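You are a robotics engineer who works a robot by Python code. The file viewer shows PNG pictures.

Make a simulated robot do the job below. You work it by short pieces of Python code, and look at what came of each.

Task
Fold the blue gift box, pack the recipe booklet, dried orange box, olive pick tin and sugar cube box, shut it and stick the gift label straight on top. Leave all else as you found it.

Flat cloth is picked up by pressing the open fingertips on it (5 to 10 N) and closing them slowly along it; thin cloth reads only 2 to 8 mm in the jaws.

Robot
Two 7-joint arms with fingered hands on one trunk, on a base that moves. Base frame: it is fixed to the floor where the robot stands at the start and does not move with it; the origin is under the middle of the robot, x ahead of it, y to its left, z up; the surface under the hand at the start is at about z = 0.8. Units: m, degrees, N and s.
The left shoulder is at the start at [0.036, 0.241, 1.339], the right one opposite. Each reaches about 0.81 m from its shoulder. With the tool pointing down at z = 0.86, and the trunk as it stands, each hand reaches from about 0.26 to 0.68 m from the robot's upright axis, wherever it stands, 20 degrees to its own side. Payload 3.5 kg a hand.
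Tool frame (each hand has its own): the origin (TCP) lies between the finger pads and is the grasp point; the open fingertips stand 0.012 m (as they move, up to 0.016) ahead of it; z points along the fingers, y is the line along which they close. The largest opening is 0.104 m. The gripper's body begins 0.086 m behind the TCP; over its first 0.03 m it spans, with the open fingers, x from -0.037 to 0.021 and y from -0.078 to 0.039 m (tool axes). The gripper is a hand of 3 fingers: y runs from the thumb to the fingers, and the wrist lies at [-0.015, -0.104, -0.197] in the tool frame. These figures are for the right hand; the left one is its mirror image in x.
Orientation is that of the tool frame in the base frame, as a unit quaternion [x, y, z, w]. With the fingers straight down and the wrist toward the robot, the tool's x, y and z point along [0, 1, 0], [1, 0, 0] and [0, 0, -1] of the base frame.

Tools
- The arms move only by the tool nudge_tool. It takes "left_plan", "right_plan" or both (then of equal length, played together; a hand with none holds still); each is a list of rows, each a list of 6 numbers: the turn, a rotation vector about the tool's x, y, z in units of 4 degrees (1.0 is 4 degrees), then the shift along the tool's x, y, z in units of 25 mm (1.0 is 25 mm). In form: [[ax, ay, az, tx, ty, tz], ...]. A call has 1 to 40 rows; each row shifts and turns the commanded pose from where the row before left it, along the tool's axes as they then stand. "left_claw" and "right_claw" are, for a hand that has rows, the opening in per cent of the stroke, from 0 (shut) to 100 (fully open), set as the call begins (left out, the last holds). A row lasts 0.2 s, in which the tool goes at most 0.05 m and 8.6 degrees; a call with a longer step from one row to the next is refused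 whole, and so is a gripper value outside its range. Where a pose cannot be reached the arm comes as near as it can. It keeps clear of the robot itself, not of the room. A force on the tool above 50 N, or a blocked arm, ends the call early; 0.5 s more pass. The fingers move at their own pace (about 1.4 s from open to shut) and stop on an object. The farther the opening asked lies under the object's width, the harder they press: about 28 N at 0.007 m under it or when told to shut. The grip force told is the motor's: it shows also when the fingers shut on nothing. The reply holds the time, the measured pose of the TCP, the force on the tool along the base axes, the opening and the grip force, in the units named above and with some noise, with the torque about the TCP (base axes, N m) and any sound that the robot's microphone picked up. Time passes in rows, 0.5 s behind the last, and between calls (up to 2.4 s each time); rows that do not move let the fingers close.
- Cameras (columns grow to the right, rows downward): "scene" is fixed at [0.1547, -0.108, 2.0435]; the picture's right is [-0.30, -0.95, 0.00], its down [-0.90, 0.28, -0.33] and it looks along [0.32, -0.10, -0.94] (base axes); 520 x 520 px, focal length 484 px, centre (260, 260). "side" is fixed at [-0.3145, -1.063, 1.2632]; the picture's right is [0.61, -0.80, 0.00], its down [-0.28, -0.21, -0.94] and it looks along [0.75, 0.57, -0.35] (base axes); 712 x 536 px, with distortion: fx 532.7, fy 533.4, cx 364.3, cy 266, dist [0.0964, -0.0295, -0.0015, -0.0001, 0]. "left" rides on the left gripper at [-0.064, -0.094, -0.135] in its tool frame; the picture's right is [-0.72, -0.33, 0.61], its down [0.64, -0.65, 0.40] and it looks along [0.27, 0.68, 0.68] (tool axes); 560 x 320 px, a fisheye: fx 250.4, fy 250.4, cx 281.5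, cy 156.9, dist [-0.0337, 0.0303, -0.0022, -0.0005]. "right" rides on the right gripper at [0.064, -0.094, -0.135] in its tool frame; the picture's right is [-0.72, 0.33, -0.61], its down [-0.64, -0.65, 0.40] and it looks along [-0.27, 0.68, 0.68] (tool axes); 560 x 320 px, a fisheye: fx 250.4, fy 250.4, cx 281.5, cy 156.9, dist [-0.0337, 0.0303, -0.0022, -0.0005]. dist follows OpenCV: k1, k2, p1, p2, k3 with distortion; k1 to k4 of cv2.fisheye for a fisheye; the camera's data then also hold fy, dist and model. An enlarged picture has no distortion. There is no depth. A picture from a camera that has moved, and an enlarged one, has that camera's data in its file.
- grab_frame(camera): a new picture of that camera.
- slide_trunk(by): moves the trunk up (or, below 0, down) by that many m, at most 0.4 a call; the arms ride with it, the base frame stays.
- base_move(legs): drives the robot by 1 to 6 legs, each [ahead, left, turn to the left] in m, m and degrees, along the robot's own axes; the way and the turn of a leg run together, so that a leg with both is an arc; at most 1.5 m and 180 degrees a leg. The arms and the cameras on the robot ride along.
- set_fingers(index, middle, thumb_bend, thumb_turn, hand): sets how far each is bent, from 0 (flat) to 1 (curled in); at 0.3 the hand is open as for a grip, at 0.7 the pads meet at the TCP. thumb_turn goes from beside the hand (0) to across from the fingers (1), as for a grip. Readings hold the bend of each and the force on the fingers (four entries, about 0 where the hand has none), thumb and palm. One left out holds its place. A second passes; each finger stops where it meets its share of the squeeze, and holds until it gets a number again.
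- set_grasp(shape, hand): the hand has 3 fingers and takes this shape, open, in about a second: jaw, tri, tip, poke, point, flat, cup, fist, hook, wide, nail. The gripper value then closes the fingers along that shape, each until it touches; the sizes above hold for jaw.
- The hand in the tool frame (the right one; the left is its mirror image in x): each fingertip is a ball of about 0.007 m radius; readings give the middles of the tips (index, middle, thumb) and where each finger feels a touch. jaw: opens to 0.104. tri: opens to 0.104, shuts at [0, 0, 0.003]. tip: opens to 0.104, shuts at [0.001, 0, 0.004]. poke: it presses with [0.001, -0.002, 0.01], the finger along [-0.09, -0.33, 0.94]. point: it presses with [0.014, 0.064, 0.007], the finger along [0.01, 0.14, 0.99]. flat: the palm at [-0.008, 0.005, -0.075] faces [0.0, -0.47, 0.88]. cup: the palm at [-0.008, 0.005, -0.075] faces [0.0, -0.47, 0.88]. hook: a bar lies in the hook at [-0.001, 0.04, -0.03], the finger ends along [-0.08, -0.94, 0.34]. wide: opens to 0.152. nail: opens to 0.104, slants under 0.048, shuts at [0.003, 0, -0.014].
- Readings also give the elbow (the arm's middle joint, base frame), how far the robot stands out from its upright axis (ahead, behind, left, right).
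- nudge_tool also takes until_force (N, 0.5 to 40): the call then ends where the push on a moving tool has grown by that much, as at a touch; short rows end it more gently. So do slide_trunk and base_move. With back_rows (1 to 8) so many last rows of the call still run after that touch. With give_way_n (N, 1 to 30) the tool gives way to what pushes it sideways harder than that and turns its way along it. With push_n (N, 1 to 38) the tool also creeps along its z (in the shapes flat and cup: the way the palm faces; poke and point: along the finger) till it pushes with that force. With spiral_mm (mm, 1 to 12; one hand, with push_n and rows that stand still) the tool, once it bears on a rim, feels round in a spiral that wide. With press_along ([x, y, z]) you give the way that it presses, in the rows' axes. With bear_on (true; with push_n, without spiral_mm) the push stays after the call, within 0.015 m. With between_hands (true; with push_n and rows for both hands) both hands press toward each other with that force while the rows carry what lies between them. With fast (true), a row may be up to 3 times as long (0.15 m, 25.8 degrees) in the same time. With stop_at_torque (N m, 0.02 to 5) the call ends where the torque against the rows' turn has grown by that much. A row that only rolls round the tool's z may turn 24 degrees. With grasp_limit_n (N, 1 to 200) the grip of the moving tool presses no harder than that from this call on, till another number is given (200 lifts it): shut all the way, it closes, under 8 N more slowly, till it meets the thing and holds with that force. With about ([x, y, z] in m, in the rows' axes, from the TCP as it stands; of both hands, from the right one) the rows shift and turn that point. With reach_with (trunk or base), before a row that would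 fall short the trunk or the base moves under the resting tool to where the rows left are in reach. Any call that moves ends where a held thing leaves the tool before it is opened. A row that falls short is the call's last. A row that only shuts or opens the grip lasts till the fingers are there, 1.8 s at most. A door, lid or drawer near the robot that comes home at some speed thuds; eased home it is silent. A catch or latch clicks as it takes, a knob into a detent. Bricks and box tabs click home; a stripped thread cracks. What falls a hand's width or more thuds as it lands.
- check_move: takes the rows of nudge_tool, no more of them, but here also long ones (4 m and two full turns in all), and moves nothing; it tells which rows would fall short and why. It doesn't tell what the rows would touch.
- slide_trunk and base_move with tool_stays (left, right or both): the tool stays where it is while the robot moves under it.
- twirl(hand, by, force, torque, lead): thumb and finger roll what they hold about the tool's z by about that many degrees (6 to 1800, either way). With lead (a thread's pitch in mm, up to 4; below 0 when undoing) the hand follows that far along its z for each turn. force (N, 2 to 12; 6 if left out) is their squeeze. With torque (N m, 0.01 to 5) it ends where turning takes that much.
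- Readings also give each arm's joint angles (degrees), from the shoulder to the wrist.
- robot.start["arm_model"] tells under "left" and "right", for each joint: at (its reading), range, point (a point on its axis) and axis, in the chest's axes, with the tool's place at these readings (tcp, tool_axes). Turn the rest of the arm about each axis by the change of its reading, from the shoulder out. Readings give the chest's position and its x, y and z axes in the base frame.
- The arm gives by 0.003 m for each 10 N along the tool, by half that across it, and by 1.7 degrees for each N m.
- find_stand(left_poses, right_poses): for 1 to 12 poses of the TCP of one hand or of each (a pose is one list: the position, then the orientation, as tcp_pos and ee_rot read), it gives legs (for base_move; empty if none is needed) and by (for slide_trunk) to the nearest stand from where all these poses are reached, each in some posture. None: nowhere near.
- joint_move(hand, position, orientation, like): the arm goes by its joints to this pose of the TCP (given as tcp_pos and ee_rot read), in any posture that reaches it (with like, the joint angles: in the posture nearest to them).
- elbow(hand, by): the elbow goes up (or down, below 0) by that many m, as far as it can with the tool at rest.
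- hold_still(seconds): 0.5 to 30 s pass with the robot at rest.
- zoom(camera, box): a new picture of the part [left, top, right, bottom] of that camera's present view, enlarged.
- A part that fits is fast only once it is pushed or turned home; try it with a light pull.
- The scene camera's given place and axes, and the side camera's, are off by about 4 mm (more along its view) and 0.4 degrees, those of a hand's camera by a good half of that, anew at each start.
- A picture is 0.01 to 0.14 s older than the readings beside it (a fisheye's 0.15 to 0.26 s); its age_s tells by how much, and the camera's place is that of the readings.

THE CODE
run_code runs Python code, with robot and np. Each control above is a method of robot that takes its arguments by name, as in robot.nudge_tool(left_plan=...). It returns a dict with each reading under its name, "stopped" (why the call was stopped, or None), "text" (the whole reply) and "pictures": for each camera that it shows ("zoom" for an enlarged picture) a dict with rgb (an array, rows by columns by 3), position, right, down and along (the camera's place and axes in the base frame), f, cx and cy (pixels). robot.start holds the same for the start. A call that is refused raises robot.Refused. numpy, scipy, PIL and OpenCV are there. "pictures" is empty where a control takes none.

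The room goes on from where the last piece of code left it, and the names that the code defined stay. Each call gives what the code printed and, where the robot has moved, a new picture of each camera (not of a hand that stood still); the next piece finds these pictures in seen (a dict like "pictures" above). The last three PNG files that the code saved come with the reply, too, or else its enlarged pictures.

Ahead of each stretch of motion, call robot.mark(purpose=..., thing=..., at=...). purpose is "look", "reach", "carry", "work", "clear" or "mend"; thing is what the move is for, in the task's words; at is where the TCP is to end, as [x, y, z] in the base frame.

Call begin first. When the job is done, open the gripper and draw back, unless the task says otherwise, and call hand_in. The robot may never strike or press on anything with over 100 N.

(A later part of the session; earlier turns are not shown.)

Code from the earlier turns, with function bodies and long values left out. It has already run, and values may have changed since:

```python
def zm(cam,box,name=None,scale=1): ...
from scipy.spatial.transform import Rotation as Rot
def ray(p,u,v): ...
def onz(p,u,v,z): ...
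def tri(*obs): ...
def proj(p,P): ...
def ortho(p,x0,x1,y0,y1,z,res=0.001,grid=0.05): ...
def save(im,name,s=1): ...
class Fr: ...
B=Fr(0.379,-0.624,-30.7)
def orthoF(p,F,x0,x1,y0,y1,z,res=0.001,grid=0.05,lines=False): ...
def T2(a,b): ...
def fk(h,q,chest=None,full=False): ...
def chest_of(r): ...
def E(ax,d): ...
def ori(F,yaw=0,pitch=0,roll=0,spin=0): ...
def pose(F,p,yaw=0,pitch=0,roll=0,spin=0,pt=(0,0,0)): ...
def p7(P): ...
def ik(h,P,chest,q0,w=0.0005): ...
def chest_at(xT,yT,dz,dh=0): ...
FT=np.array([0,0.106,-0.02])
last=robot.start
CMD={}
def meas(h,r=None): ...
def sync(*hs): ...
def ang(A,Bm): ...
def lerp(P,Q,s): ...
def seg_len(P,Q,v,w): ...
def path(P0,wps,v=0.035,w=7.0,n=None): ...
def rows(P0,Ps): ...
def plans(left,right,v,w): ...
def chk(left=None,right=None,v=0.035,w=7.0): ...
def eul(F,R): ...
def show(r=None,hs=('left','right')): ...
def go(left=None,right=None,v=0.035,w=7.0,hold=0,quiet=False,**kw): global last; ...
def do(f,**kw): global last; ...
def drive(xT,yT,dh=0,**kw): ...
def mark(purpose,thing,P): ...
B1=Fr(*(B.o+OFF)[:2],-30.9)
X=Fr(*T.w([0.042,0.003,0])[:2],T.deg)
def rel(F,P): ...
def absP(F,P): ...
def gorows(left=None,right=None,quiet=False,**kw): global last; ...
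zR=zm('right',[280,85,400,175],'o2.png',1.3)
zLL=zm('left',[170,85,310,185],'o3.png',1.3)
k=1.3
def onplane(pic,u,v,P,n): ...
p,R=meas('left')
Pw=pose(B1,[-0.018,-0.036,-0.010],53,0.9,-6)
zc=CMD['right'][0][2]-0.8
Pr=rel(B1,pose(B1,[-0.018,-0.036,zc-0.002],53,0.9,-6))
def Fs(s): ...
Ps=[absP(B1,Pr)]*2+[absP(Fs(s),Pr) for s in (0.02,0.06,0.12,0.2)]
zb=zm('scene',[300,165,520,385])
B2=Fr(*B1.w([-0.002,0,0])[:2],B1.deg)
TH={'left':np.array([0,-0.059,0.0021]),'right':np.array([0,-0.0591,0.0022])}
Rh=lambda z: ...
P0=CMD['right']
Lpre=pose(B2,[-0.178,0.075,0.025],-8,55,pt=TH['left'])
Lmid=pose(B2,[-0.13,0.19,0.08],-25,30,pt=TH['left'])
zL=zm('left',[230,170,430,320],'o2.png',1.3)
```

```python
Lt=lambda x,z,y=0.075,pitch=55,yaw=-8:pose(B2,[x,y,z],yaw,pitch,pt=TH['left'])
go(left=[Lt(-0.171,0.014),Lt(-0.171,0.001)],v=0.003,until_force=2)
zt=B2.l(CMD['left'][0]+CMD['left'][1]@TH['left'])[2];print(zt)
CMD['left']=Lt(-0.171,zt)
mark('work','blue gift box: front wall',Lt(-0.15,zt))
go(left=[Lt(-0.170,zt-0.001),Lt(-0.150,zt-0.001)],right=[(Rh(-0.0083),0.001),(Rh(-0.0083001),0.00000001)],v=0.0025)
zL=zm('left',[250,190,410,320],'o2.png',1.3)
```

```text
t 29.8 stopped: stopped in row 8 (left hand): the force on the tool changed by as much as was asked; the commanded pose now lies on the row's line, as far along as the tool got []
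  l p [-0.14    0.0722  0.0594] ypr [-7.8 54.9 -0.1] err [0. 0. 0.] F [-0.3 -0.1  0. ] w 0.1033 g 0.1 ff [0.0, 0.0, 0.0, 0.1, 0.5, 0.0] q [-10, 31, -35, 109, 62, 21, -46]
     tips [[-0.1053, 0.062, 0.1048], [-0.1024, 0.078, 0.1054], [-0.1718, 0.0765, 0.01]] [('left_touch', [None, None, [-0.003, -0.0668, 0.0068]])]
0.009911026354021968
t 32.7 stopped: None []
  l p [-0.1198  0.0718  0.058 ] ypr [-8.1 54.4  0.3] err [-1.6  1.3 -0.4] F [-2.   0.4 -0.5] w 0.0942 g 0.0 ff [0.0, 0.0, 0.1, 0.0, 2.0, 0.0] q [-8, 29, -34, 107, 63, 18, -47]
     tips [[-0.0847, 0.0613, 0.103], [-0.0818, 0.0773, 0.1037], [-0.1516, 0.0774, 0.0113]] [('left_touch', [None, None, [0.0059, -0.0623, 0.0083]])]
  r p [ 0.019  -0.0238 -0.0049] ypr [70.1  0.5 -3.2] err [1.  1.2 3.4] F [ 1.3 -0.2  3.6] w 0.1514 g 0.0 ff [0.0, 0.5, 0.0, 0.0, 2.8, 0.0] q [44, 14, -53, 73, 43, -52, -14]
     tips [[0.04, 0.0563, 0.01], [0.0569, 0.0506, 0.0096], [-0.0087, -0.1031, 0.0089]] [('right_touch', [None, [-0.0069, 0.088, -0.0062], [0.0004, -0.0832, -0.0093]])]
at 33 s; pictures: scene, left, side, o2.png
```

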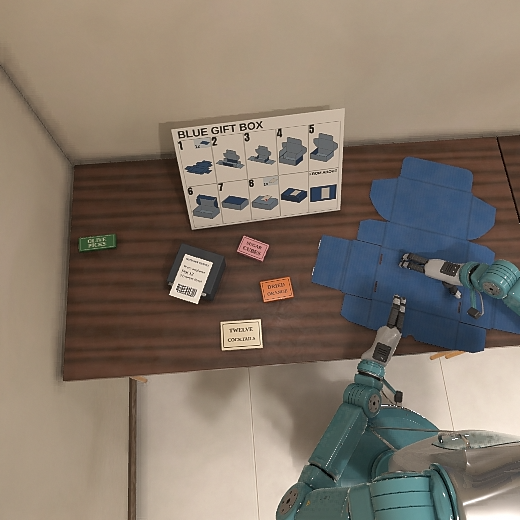

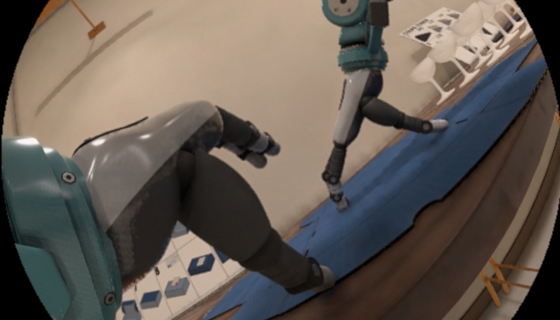

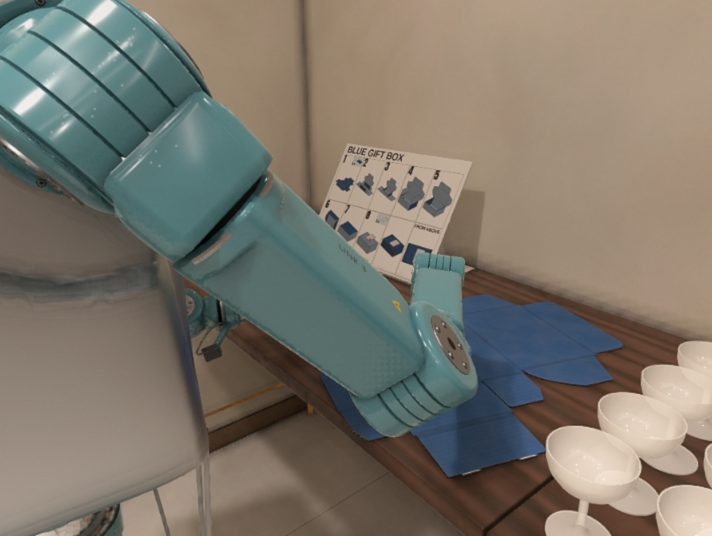

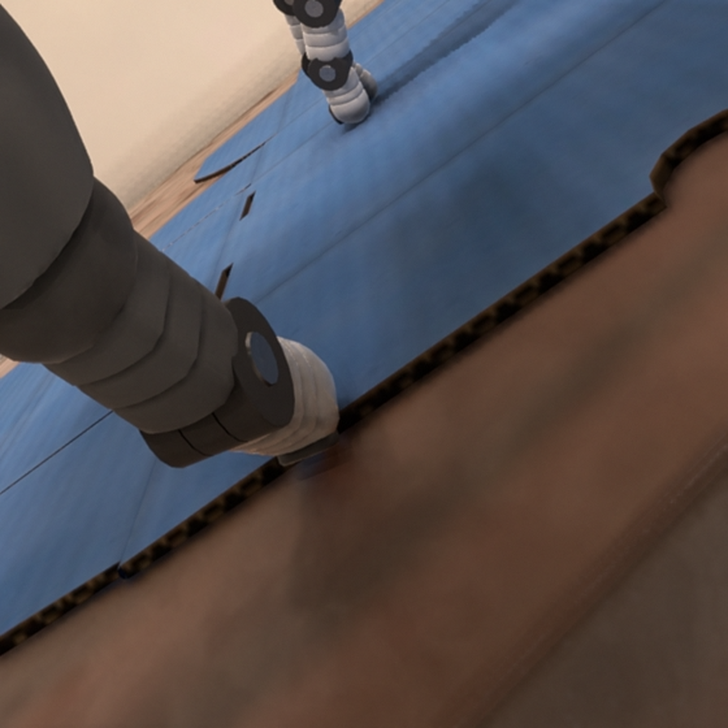

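```python
print(last['left_fingertips'],last['left_bend'],last['left_touch'])
zm('left',[295,255,350,310],'o2.png',1.3)
zb=zm('scene',[300,145,520,365])
save(orthoF(zb,B,-0.22,0.42,-0.34,0.32,0,0.001),'o1.png')
zm('side',[300,330,420,450],'o3.png',1.0)
```

```text
[[-0.0054, 0.0577, 0.0032], [0.0108, 0.0586, 0.0034], [0.0011, -0.0567, 0.001]] [0.3, 0.3, 0.38, 0.98] [None, None, [0.0059, -0.0623, 0.0083]]
at 36 s; pictures: o2.png, o1.png, o3.png
```

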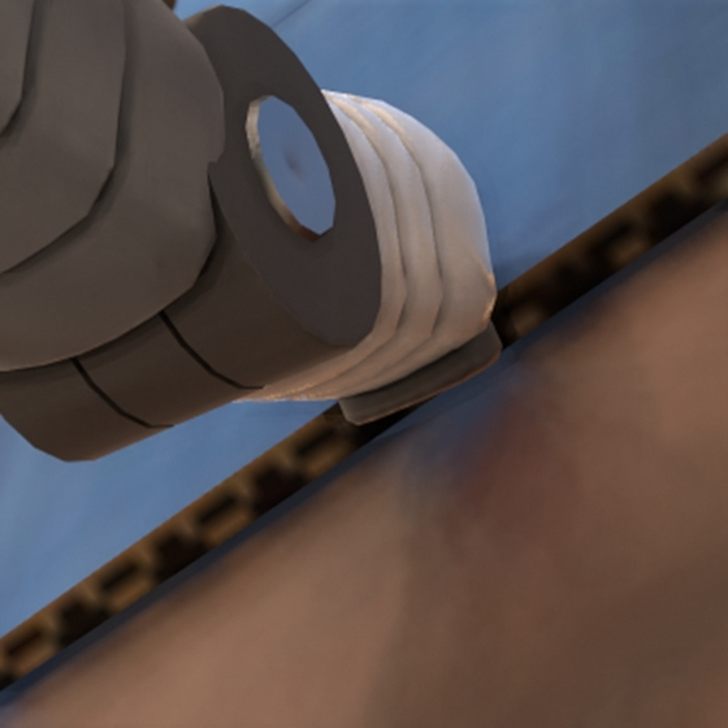

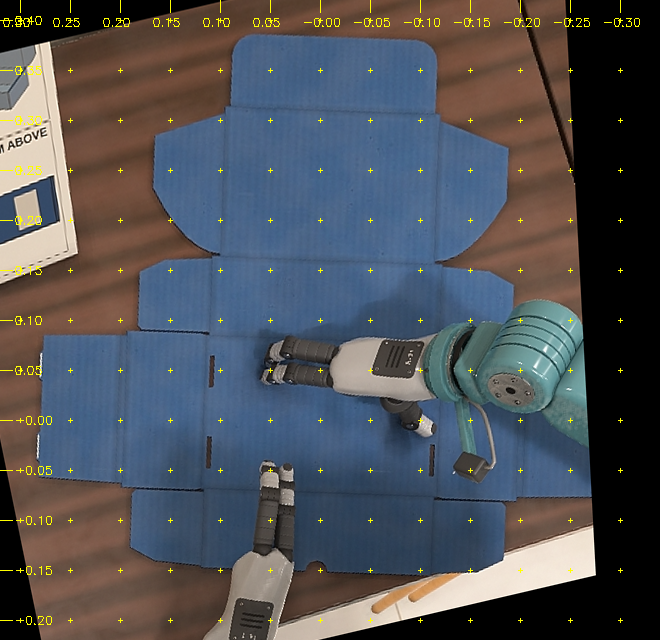

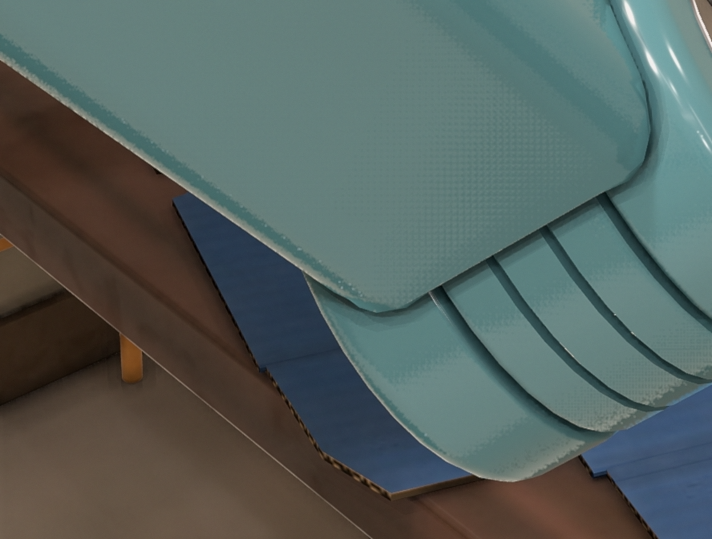

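```python
B3=Fr(*B2.w([0.006,-0.0007,0])[:2],B2.deg-2.05);FR=B3
P0=CMD['left'];Rr=CMD['right']
def arc(P,F,c,axis,deg,turn=0.0,pt=(0,0,0),dr=0.0):
    """carry tool point pt about an axis of frame F through c; the tool turns by the share 'turn'"""
    q=F.l(P[0]+P[1]@np.array(pt,float))-c;a=np.array(axis,float)
    rad=q-a*(q@a);q=q+dr*rad/np.linalg.norm(rad)
    q=Rot.from_rotvec(a*np.radians(deg)).apply(q)+c
    R=F.R@Rot.from_rotvec(a*np.radians(deg*turn)).as_matrix()@F.R.T@P[1]
    return F.w(q)-R@np.array(pt,float),R
NAIL=np.array([0.003,-0.0625,0.008])
cF=np.array([-0.077,0,0.002])
R2=(Rr[0]+[0,0,-0.002],Rr[1])
Ls=[P0,P0]+[arc(P0,B3,cF,[0,1,0],d,0,NAIL,dr) for d,dr in[(0.5,-0.001),(2,-0.0015),(4,-0.0015),(7,-0.0015),(10,-0.0015),(13,-0.0015),(16,-0.0015)]]
mark('work','blue gift box: front wall',Ls[-1])
gorows(left=Ls,right=[R2]*len(Ls))
zm('left',[250,190,410,320],'o2.png',1.3)
```

```text
t 37.9 stopped: None []
  l p [-0.1219  0.0677  0.079 ] ypr [-6.  55.   0.1] err [ 0.   0.9 -0.6] F [ 0.2 -1.2  0.3] w 0.0973 g 0.1 ff [0.0, 0.1, 0.0, 0.0, 0.0, 0.1] q [-10, 26, -29, 110, 66, 12, -51]
     tips [[-0.087, 0.0586, 0.1244], [-0.0846, 0.0746, 0.1251], [-0.1555, 0.0712, 0.0298]] []
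  r p [ 0.0138 -0.0227 -0.0049] ypr [72.3  0.9 -3.4] err [1.  1.1 5.4] F [ 1.6 -0.8  7.1] w 0.1516 g 0.1 ff [0.1, 2.8, 0.0, 0.1, 4.1, 0.0] q [44, 14, -53, 73, 43, -52, -14]
     tips [[0.0318, 0.058, 0.0105], [0.0489, 0.053, 0.0102], [-0.0128, -0.1027, 0.009]] [('right_touch', [None, [-0.007, 0.0873, -0.0053], [-0.0006, -0.0834, -0.0091]])]
at 38 s; pictures: scene, left, side, o2.png
```

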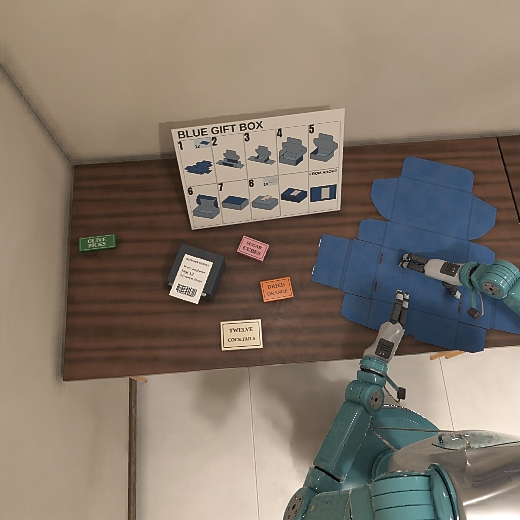

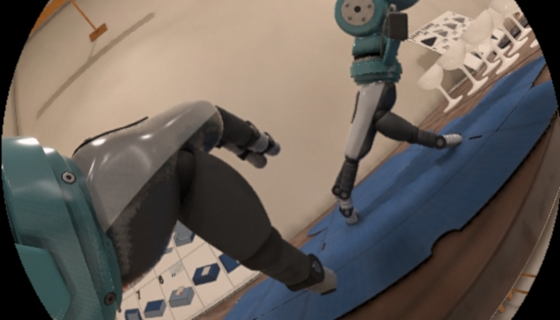

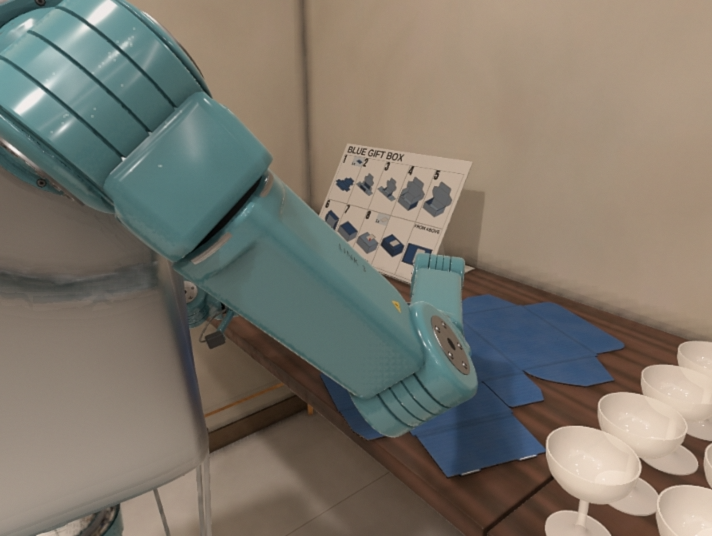

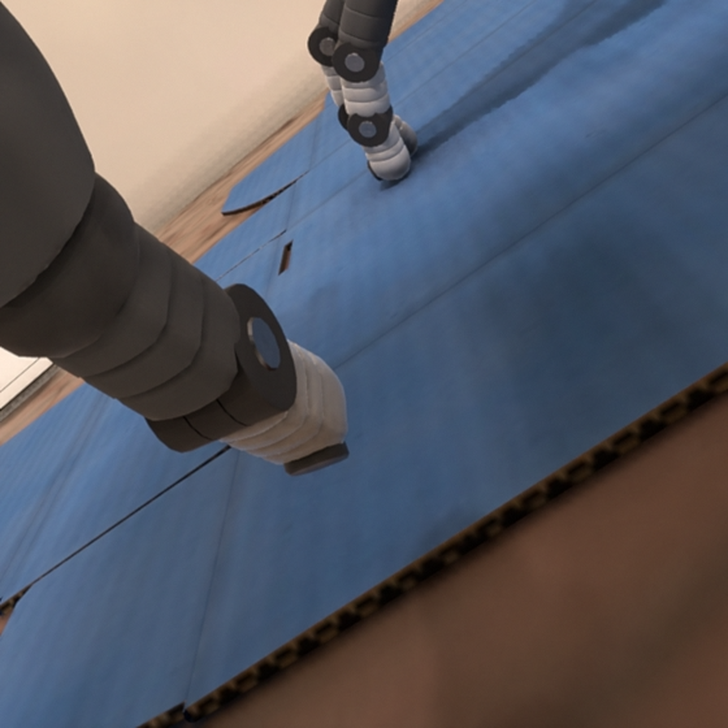

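```python
FL=np.array([0.0027,0.058,0.0033]);FRW=np.array([-0.0027,0.082,-0.012])
sync('left')
P0=CMD['right']
Lh=lambda F,x,z:pose(F,[x,0.228,z],0,-8,pt=FL)
Rk=lambda F,x,z:pose(F,[x,-0.228,z],10,-6,pt=FRW)
mark('reach','blue gift box',Lh(B3,0.09,0.008))
Rm=(lerp(P0,Rk(B3,0.09,0.03),0.15)[0]+[0,0,0.02],lerp(P0,Rk(B3,0.09,0.03),0.05)[1])
Lm=lerp(CMD['left'],Lh(B3,0.09,0.06),0.5)
chk(left=[Lm,Lh(B3,0.09,0.035),Lh(B3,0.09,0.018)],right=[Rm,Rk(B3,0.09,0.035),Rk(B3,0.09,0.018)])
go(left=[Lm,Lh(B3,0.09,0.035),(Lh(B3,0.09,0.018),0.012)],right=[(Rm,0.02),Rk(B3,0.09,0.035),(Rk(B3,0.09,0.018),0.012)])
```

```text
CHECK 11 every row is in reach
left fingertips at the last pose, as now bent (base frame): [[0.566, -0.497, 0.819], [0.576, -0.483, 0.817], [0.471, -0.428, 0.837]]
right fingertips at the last pose, as now bent (base frame): [[0.328, -0.865, 0.822], [0.322, -0.88, 0.821], [0.173, -0.805, 0.84]]
t 40.9 stopped: None []
  l p [0.0333 0.2229 0.0312] ypr [ 0.1 -8.1 -0. ] err [ 0.3 -2.4  1.9] F [-0.4 -0.4  0.5] w 0.0973 g 0.1 ff [0.0, 0.0, 0.0, 0.0, 0.0, 0.1] q [51, 10, -21, 54, 26, -66, -8]
     tips [[0.09, 0.2176, 0.0199], [0.0908, 0.2338, 0.0196], [-0.0259, 0.2228, 0.039]] []
  r p [ 0.0083 -0.2369  0.0161] ypr [10.2 -5.7 -0.1] err [0.4 2.9 1.5] F [1.  0.1 1. ] w 0.1515 g 0.1 ff [0.1, 0.0, 0.0, 0.0, 0.0, 0.0] q [20, 32, -32, 109, 13, -80, 46]
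     tips [[0.0895, -0.2155, 0.0224], [0.0929, -0.233, 0.021], [-0.0726, -0.2512, 0.0396]] []
at 41 s; pictures: scene, right, left, side
```

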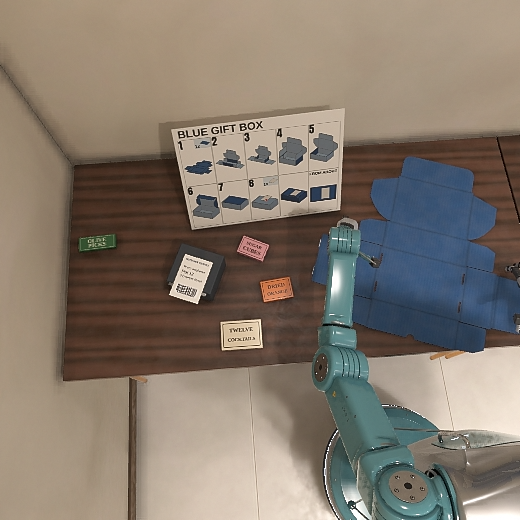

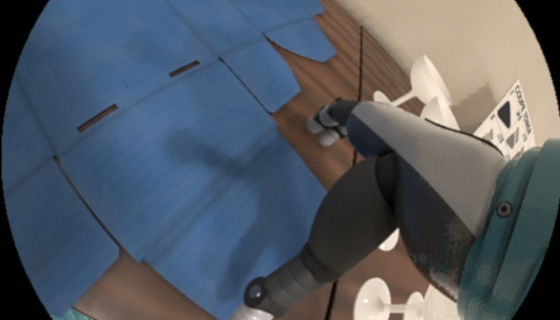

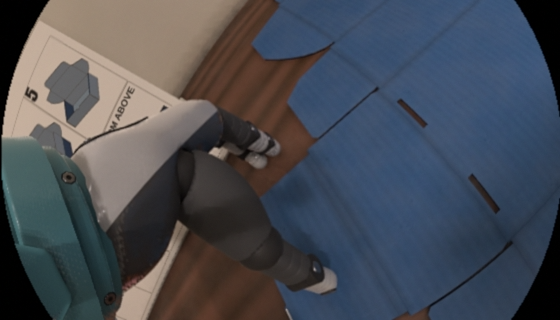

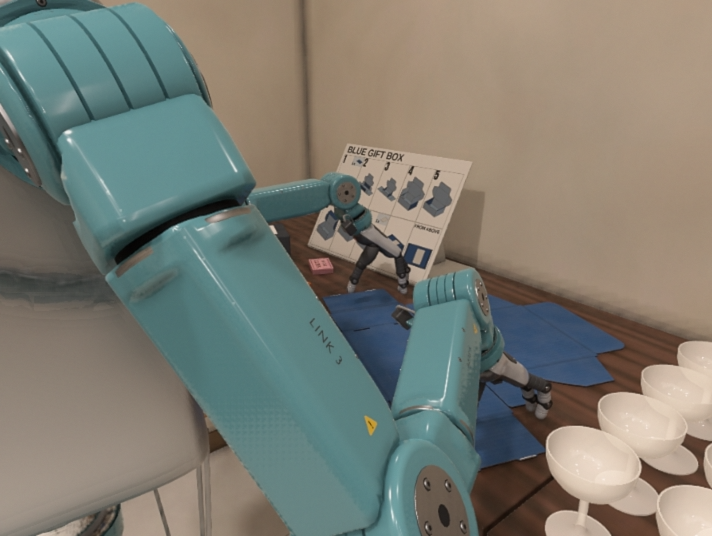

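```python
sync()
Lr=rel(B3,CMD['left']);Rr=rel(B3,CMD['right'])
def sh(P,d): return P[0]+np.array(d,float),P[1]
def Fs(s): return Fr(*(B3.o+(X.o-B3.o)*s)[:2],B3.deg+(X.deg-B3.deg)*s)
Ls=[CMD['left']]*6;Rs=[CMD['right']]*6
for dx in(-0.004,-0.008,-0.011):
    Ls.append(absP(B3,sh(Lr,[dx,0,0])));Rs.append(absP(B3,sh(Rr,[dx,0,0])))
for s in np.linspace(0,1,19)[1:]:
    s=0.5*s+0.5*s*s*(3-2*s)
    Ls.append(absP(Fs(s),sh(Lr,[-0.011,0,0])));Rs.append(absP(Fs(s),sh(Rr,[-0.011,0,0])))
print(robot.check_move(left_plan=rows(CMD['left'],Ls),right_plan=rows(CMD['right'],Rs))['text'])
mark('work','blue gift box',Ls[-1]);FR=X
gorows(left=Ls,right=Rs,push_n=2)
Lend,Rend=Ls[-1],Rs[-1]
zb=zm('scene',[300,175,520,395])
save(orthoF(zb,X,-0.22,0.42,-0.34,0.32,0.002,0.001),'o1.png')
```

```text
every row is in reach
left fingertips at the last pose, as now bent (base frame): [[0.363, -0.4, 0.818], [0.368, -0.383, 0.817], [0.251, -0.367, 0.837]]
right fingertips at the last pose, as now bent (base frame): [[0.259, -0.825, 0.822], [0.258, -0.842, 0.821], [0.093, -0.821, 0.841]]
t 48.9 stopped: None []
  l p [0.0214 0.2247 0.0239] ypr [-0.1 -7.9  0.1] err [0. 0. 0.] F [0.3 0.5 0. ] w 0.0973 g 0.0 ff [0.0, 0.3, 0.1, 0.0, 0.1, 0.0] q [4, 21, -14, 120, 10, -85, 23]
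     tips [[0.0781, 0.2193, 0.0127], [0.079, 0.2355, 0.0125], [-0.0378, 0.2248, 0.0316]] []
  r p [-0.0042 -0.2382  0.005 ] ypr [ 9.9 -5.5 -0.2] err [0. 0. 0.] F [ 0.1 -0.7  1.1] w 0.1516 g 0.0 ff [0.1, 2.2, 0.1, 0.0, 0.1, 0.1] q [8, 45, -32, 121, 20, -68, 36]
     tips [[0.077, -0.2172, 0.0116], [0.0803, -0.2347, 0.0102], [-0.0853, -0.2521, 0.0282]] [('right_touch', [None, [-0.01, 0.0844, -0.007], None])]
at 49 s; pictures: scene, right, left, side, o1.png
```

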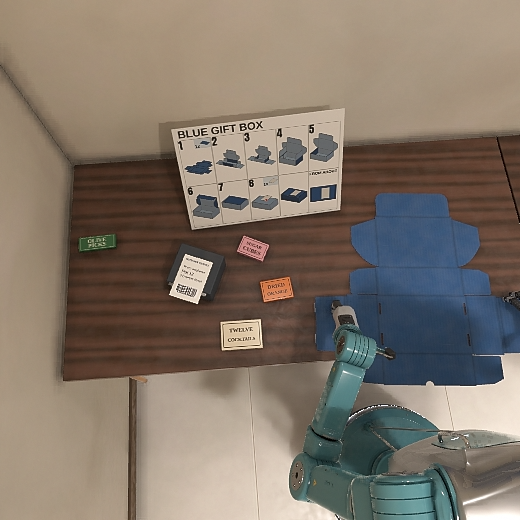

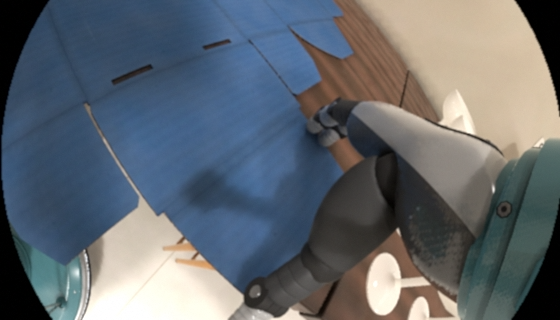

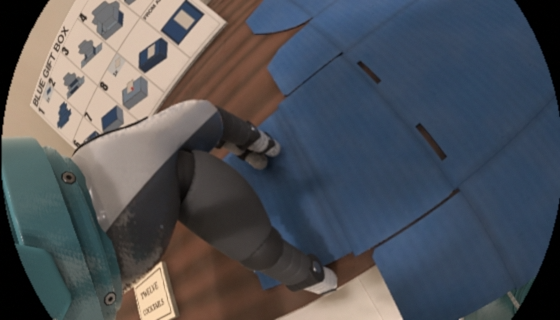

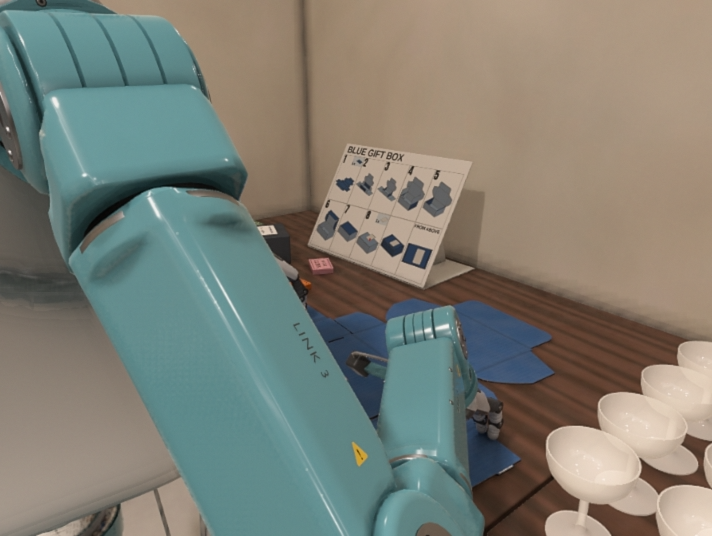

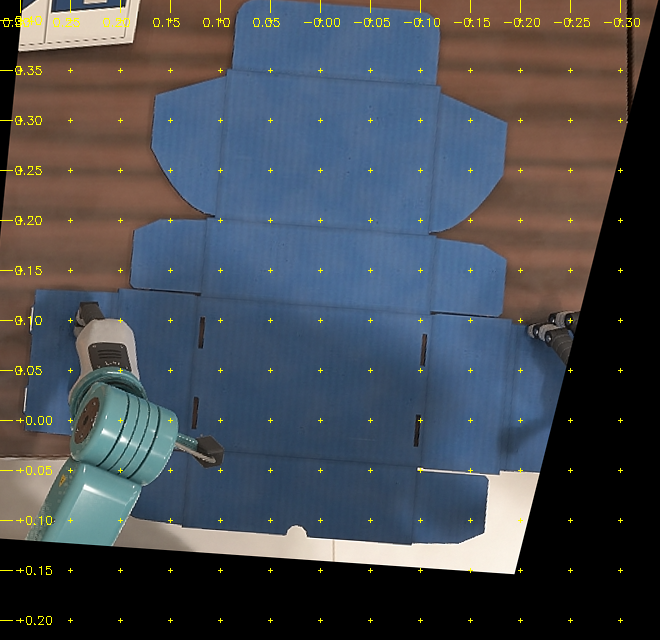

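```python
B4=Fr(*X.w([0.0295,0.0035,0])[:2],X.deg-4.8)
mark('mend','blue gift box',Lh(X,0.077,0.008))
La=Lh(B4,0.087,0.009);Ra=Rk(B4,0.088,0.008)
go(left=[sh(CMD['left'],[0,0,0.005]),sh(La,[0,0,0.008]),(La,0.005)],right=[sh(CMD['right'],[0,0,0.005]),sh(Ra,[0,0,0.008]),(Ra,0.005)],v=0.02)
Lr=rel(B4,La);Rr=rel(B4,Ra)
def Fs(s): return Fr(*(B4.o+(X.o-B4.o)*s)[:2],B4.deg+(X.deg-B4.deg)*s)
Ls=[La]*4;Rs=[Ra]*4
for dx in(-0.004,-0.008,-0.011):
    Ls.append(absP(B4,sh(Lr,[dx,0,0])));Rs.append(absP(B4,sh(Rr,[dx,0,0])))
for s in np.linspace(0,1,11)[1:]:
    Ls.append(absP(Fs(s),sh(Lr,[-0.011,0,0])));Rs.append(absP(Fs(s),sh(Rr,[-0.011,0,0])))
mark('work','blue gift box',Ls[-1])
gorows(left=Ls,right=Rs,push_n=4)
Lend,Rend=Ls[-1],Rs[-1]
zb=zm('scene',[300,175,520,395])
save(orthoF(zb,X,-0.22,0.42,-0.34,0.32,0.002,0.001),'o1.png')
```

```text
t 50.4 stopped: None []
  l p [0.079  0.2261 0.0201] ypr [-4.9 -8.2 -0.2] err [ 0.7  0.6 -0.2] F [-0.2 -0.3  0.6] w 0.0974 g 0.1 ff [0.1, 1.0, 0.0, 0.1, 0.1, 0.1] q [15, 20, -15, 108, 15, -82, 16]
     tips [[0.1349, 0.2159, 0.0087], [0.1372, 0.2319, 0.0084], [0.02, 0.2312, 0.028]] [('left_touch', [None, [0.0092, 0.0624, 0.012], None])]
  r p [ 0.0159 -0.236   0.003 ] ypr [ 5.6 -6.5 -0.1] err [ 0.5 -0.1 -1.6] F [-0.6  0.6 -0.5] w 0.1516 g 0.0 ff [0.0, 0.1, 0.1, 0.0, 0.0, 0.0] q [12, 42, -33, 117, 20, -71, 38]
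     tips [[0.0986, -0.2212, 0.0082], [0.1006, -0.2388, 0.0068], [-0.0655, -0.2437, 0.0276]] []
t 54.3 stopped: None []
  l p [0.0188 0.2254 0.0203] ypr [ 0.1 -7.7 -0.3] err [0. 0. 0.] F [1.4 0.  1.8] w 0.0972 g 0.1 ff [0.2, 3.3, 0.1, 0.0, 0.0, 0.1] q [3, 21, -14, 120, 10, -84, 23]
     tips [[0.0771, 0.2193, 0.0096], [0.0775, 0.2362, 0.0071], [-0.0404, 0.2253, 0.0277]] [('left_touch', [None, [0.0118, 0.0604, 0.0094], None])]
  r p [-0.0025 -0.2389  0.0015] ypr [10.2 -5.7 -0.2] err [0. 0. 0.] F [ 2.5 -0.6  4.8] w 0.1516 g 0.1 ff [0.6, 4.4, 0.0, 0.0, 0.0, 0.1] q [8, 45, -32, 121, 21, -67, 36]
     tips [[0.0796, -0.2188, 0.0086], [0.082, -0.2349, 0.0065], [-0.0834, -0.2533, 0.0249]] [('right_touch', [[0.0068, 0.0822, -0.008], [-0.0096, 0.0868, -0.0053], None])]
at 54 s; pictures: scene, left, side, o1.png
```

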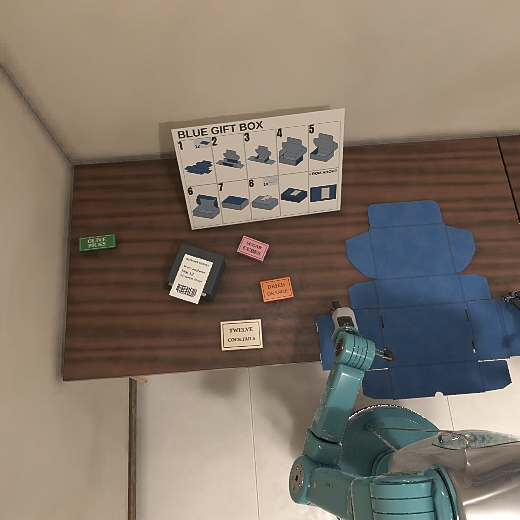

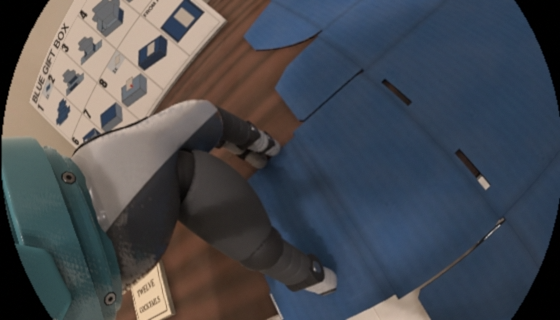

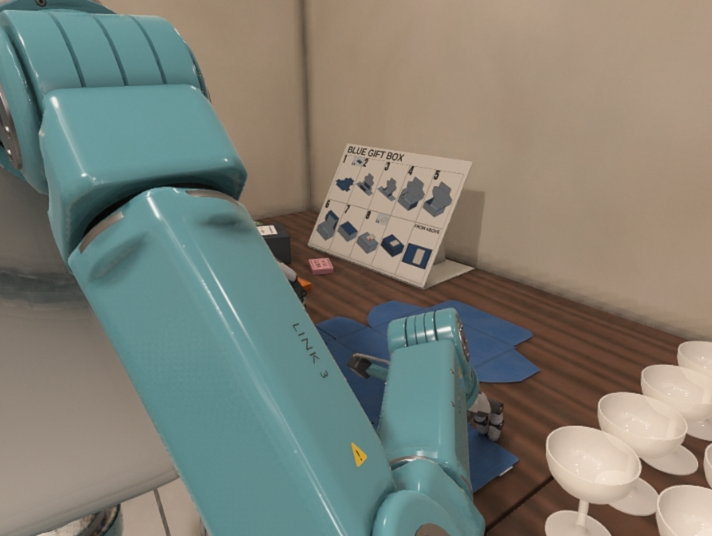

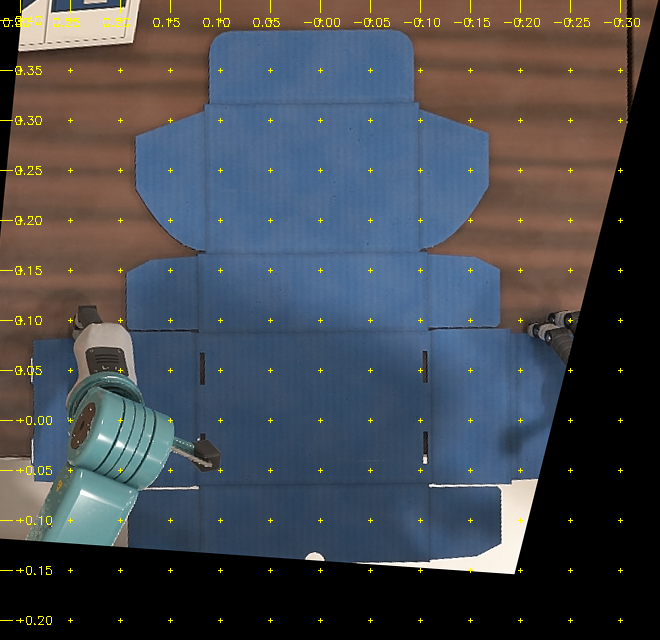

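```python
X=Fr(*X.w([0.003,-0.0005,0])[:2],X.deg+0.3);FR=X
CMD['left']=(meas('left')[0]+[0,0,-0.002],Lend[1]);CMD['right']=(meas('right')[0]+[0,0,-0.003],Rend[1])
Rh=lambda z,yaw=51,x=-0.024,y=-0.034:pose(X,[x,y,z],yaw,0.9,-3)
Lp=pose(X,[0.135,0.225,0.075],-80,8,pt=FT)
mark('reach','blue gift box: back wall',pose(X,[0.135,0.10,0.012],-85,12,pt=FT))
Lw=[(sh(CMD['left'],[0,0,0.02]),0.02),lerp(sh(CMD['left'],[0,0,0.05]),sh(Lp,[0,0,0.02]),0.5),Lp]
Rw=[(sh(CMD['right'],[0,0,0.02]),0.02),Rh(0.025),(Rh(0.003),0.012)]
chk(left=Lw,right=Rw)
go(left=Lw,right=Rw)
do(robot.set_grasp,shape='flat',hand='left');show(hs=('left',));print(last['left_fingertips'])
zm('scene',[290,220,420,350],'o1.png',1.5)
```

```text
CHECK 13 every row is in reach
left fingertips at the last pose, as now bent (base frame): [[0.416, -0.362, 0.846], [0.433, -0.364, 0.845], [0.429, -0.245, 0.831]]
right fingertips at the last pose, as now bent (base frame): [[0.265, -0.566, 0.821], [0.276, -0.58, 0.819], [0.137, -0.673, 0.819]]
t 57.5 stopped: None []
  l p [0.1166 0.3269 0.0407] ypr [-79.7   8.7  -0.1] err [-0.6  1.3  0.3] F [-0.3 -0.1  0.8] w 0.097 g 0.1 ff [0.0, 0.0, 0.1, 0.0, 0.0, 0.0] q [38, 36, -14, 60, 84, -87, -87]
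     tips [[0.1212, 0.2679, 0.0469], [0.1382, 0.2698, 0.0461], [0.1061, 0.3849, 0.0311]] []
  r p [-0.026  -0.0347  0.0045] ypr [51.3  0.7 -2.7] err [-2.  -0.7  1.5] F [-0.3 -0.9  0. ] w 0.1517 g 0.0 ff [0.0, 0.0, 0.0, 0.0, 0.0, 0.0] q [23, 27, -55, 115, 21, -64, 9]
     tips [[0.0197, 0.0335, 0.0203], [0.0339, 0.0234, 0.0192], [-0.0793, -0.1, 0.0187]] []
t 58.4 stopped: None []
  l p [0.1166 0.3272 0.0408] ypr [-79.7   8.2  -0.1] err [-0.7  1.6  0.4] F [ 0.2 -0.4 -0.1] w 0.0 g 0.1 ff [0.0, 0.0, 0.0, 0.1, 0.0, 0.0] q [38, 36, -15, 60, 83, -87, -87]
     tips [[0.122, 0.2406, 0.0714], [0.1454, 0.2306, 0.0713], [0.0766, 0.2742, 0.0921]] []
[[-0.0102, 0.0896, -0.0181], [0.011, 0.1035, -0.016], [-0.0489, 0.0518, -0.0443]]
at 58 s; pictures: scene, right, left, side, o1.png
```

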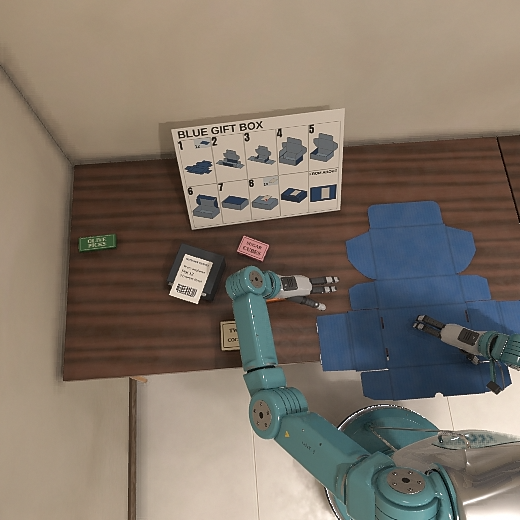

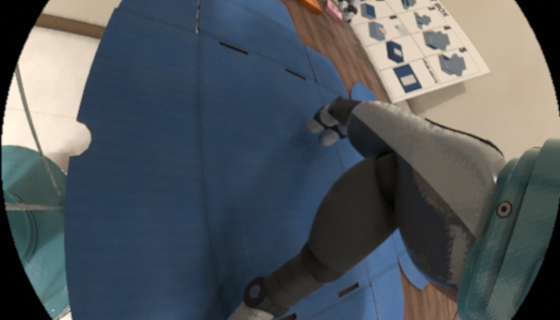

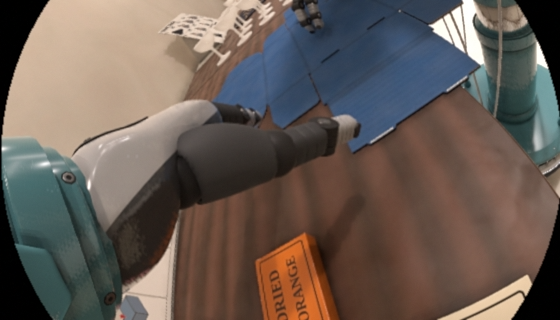

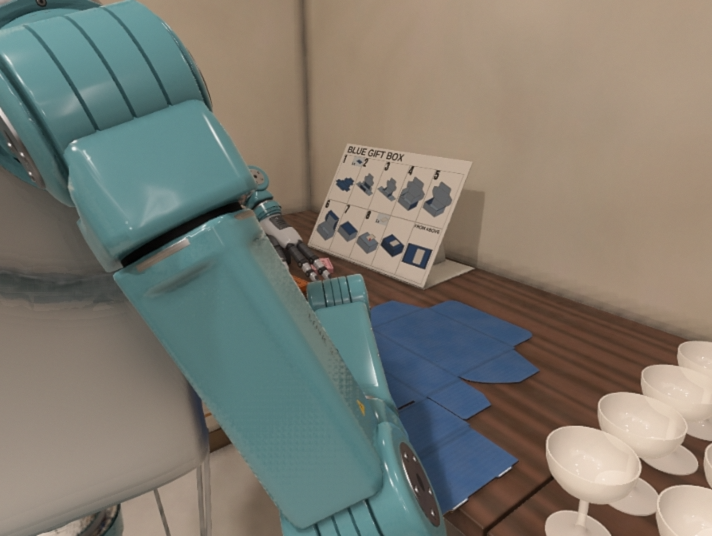

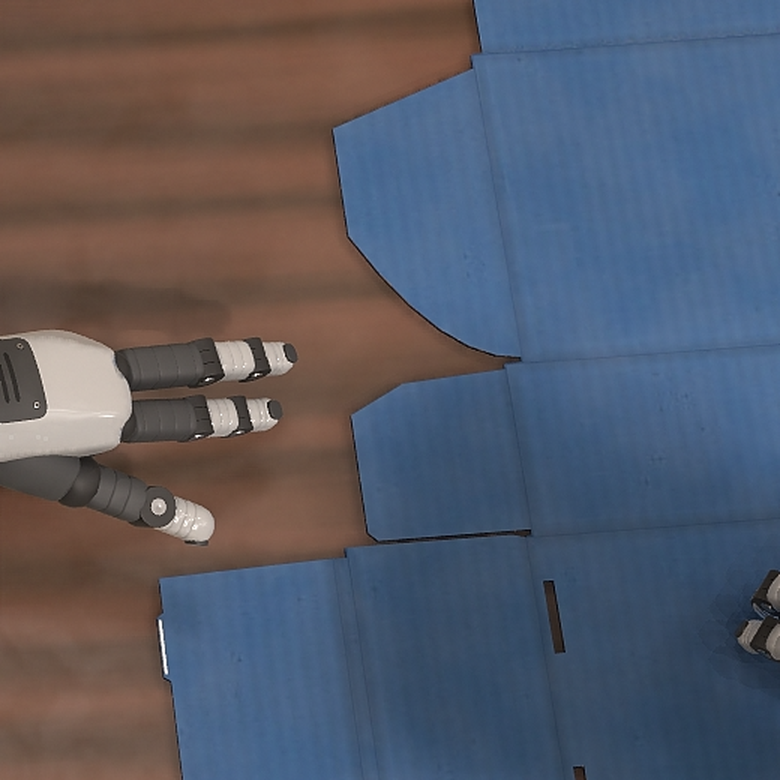

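```python
do(robot.set_fingers,thumb_bend=0.75,thumb_turn=0.1,hand='left');show(hs=('left',));print(last['left_fingertips'],last['left_bend'])
sync('right')
cE=np.array([-0.047,0,-0.001])
Rz=Rh(-0.0055)
Rs=path(CMD['right'],[Rz],v=0.004)+[arc(Rz,X,cE,[0,1,0],-d,1) for d in(1,3,5,7,9,11,12)]
mark('work','blue gift box: back wall',Rs[-1])
gorows(right=Rs)
zm('scene',[290,220,420,350],'o1.png',1.2)
zm('left',[190,20,440,220],'o2.png',1.5)
```

```text
t 59.7 stopped: None []
  l p [0.1166 0.327  0.0407] ypr [-79.7   8.2  -0.1] err [-0.6  1.4  0.3] F [0.1 0.1 0.2] w 0.0581 g 0.1 ff [0.0, 0.0, 0.0, 0.0, 0.0, 0.0] q [38, 36, -15, 60, 83, -87, -87]
     tips [[0.1221, 0.2381, 0.0741], [0.146, 0.2286, 0.0745], [0.0661, 0.2814, 0.0891]] []
[[-0.0106, 0.0923, -0.0205], [0.0112, 0.1058, -0.019], [-0.058, 0.0423, -0.0427]] [0.01, 0.0, 0.83, 0.21]
t 62.1 stopped: None []
  r p [-0.024  -0.0328  0.0017] ypr [ 51.5   7.8 -12.1] err [-0.4  1.2  2.3] F [0.5 1.  2.8] w 0.1517 g 0.1 ff [0.0, 0.0, 0.0, 0.0, 3.3, 0.1] q [16, 27, -56, 117, 4, -56, 10]
     tips [[0.0182, 0.0351, 0.0262], [0.0323, 0.0249, 0.0281], [-0.0797, -0.0975, 0.005]] [('right_touch', [None, None, [0.0016, -0.0834, -0.0093]])]
at 62 s; pictures: scene, right, left, side, o1.png, o2.png
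```

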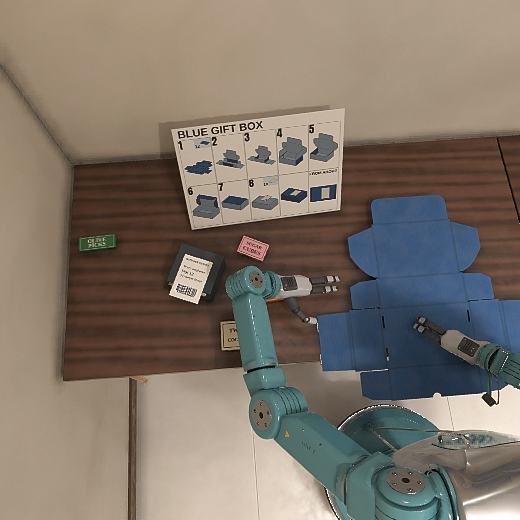

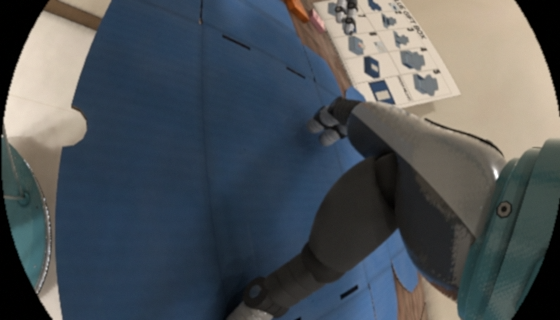

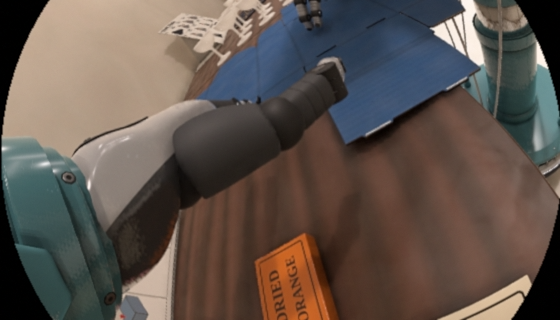

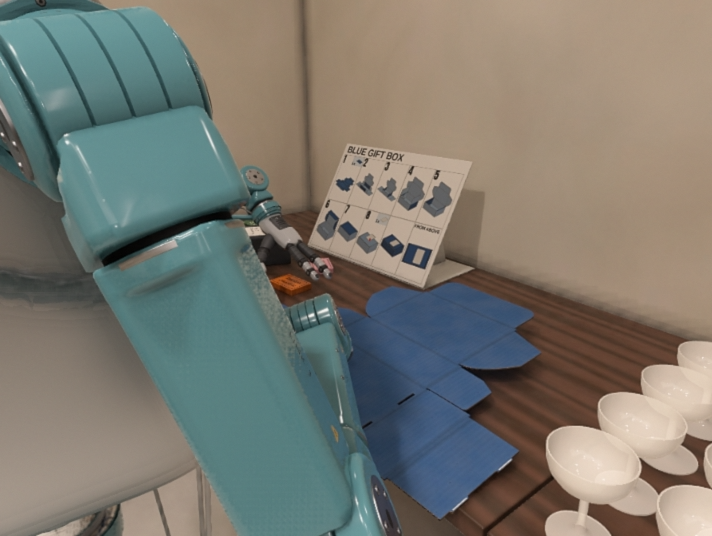

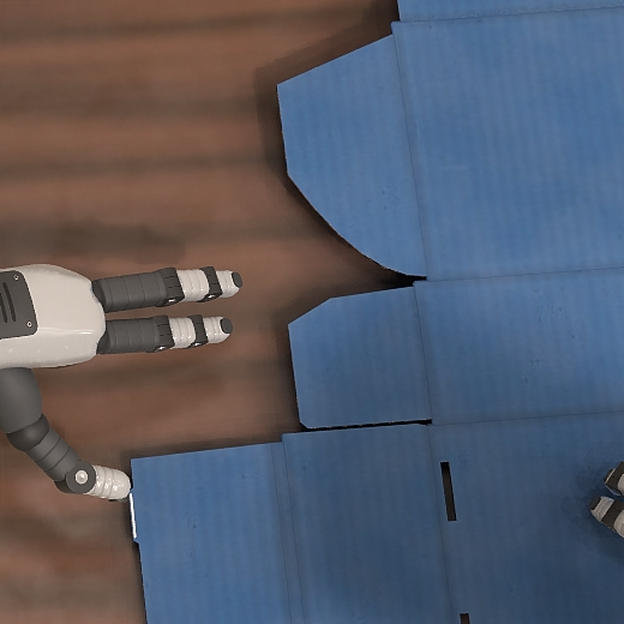

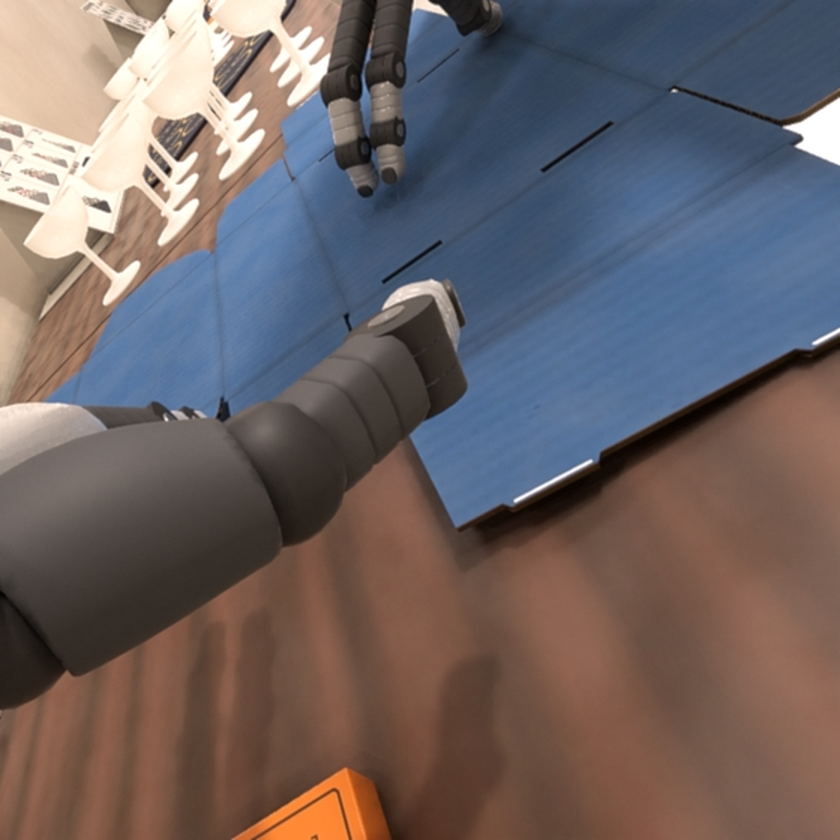

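```python
do(robot.set_fingers,index=0,middle=0,thumb_bend=0.0,thumb_turn=1.0,hand='left');show(hs=('left',));print(last['left_fingertips'],last['left_bend'])
zb=zm('scene',[330,180,500,350],'o1.png',1.5);zs=zm('side',[340,260,560,430],'o2.png',1.2)
```

```text
t 63.3 stopped: None []
  l p [0.1165 0.3272 0.0408] ypr [-79.7   8.2  -0.1] err [-0.8  1.5  0.4] F [ 0.4 -0.  -0.4] w 0.1609 g 0.0 ff [0.0, 0.0, 0.0, 0.0, 0.1, 0.0] q [38, 36, -15, 60, 83, -87, -87]
     tips [[0.1208, 0.2332, 0.0804], [0.1458, 0.2288, 0.0746], [0.0268, 0.3805, 0.0633]] []
[[-0.0126, 0.0979, -0.026], [0.0112, 0.1058, -0.019], [-0.0787, -0.0646, -0.0318]] [0.0, 0.0, 0.18, 0.41]
at 63 s; pictures: scene, left, side, o1.png, o2.png
```

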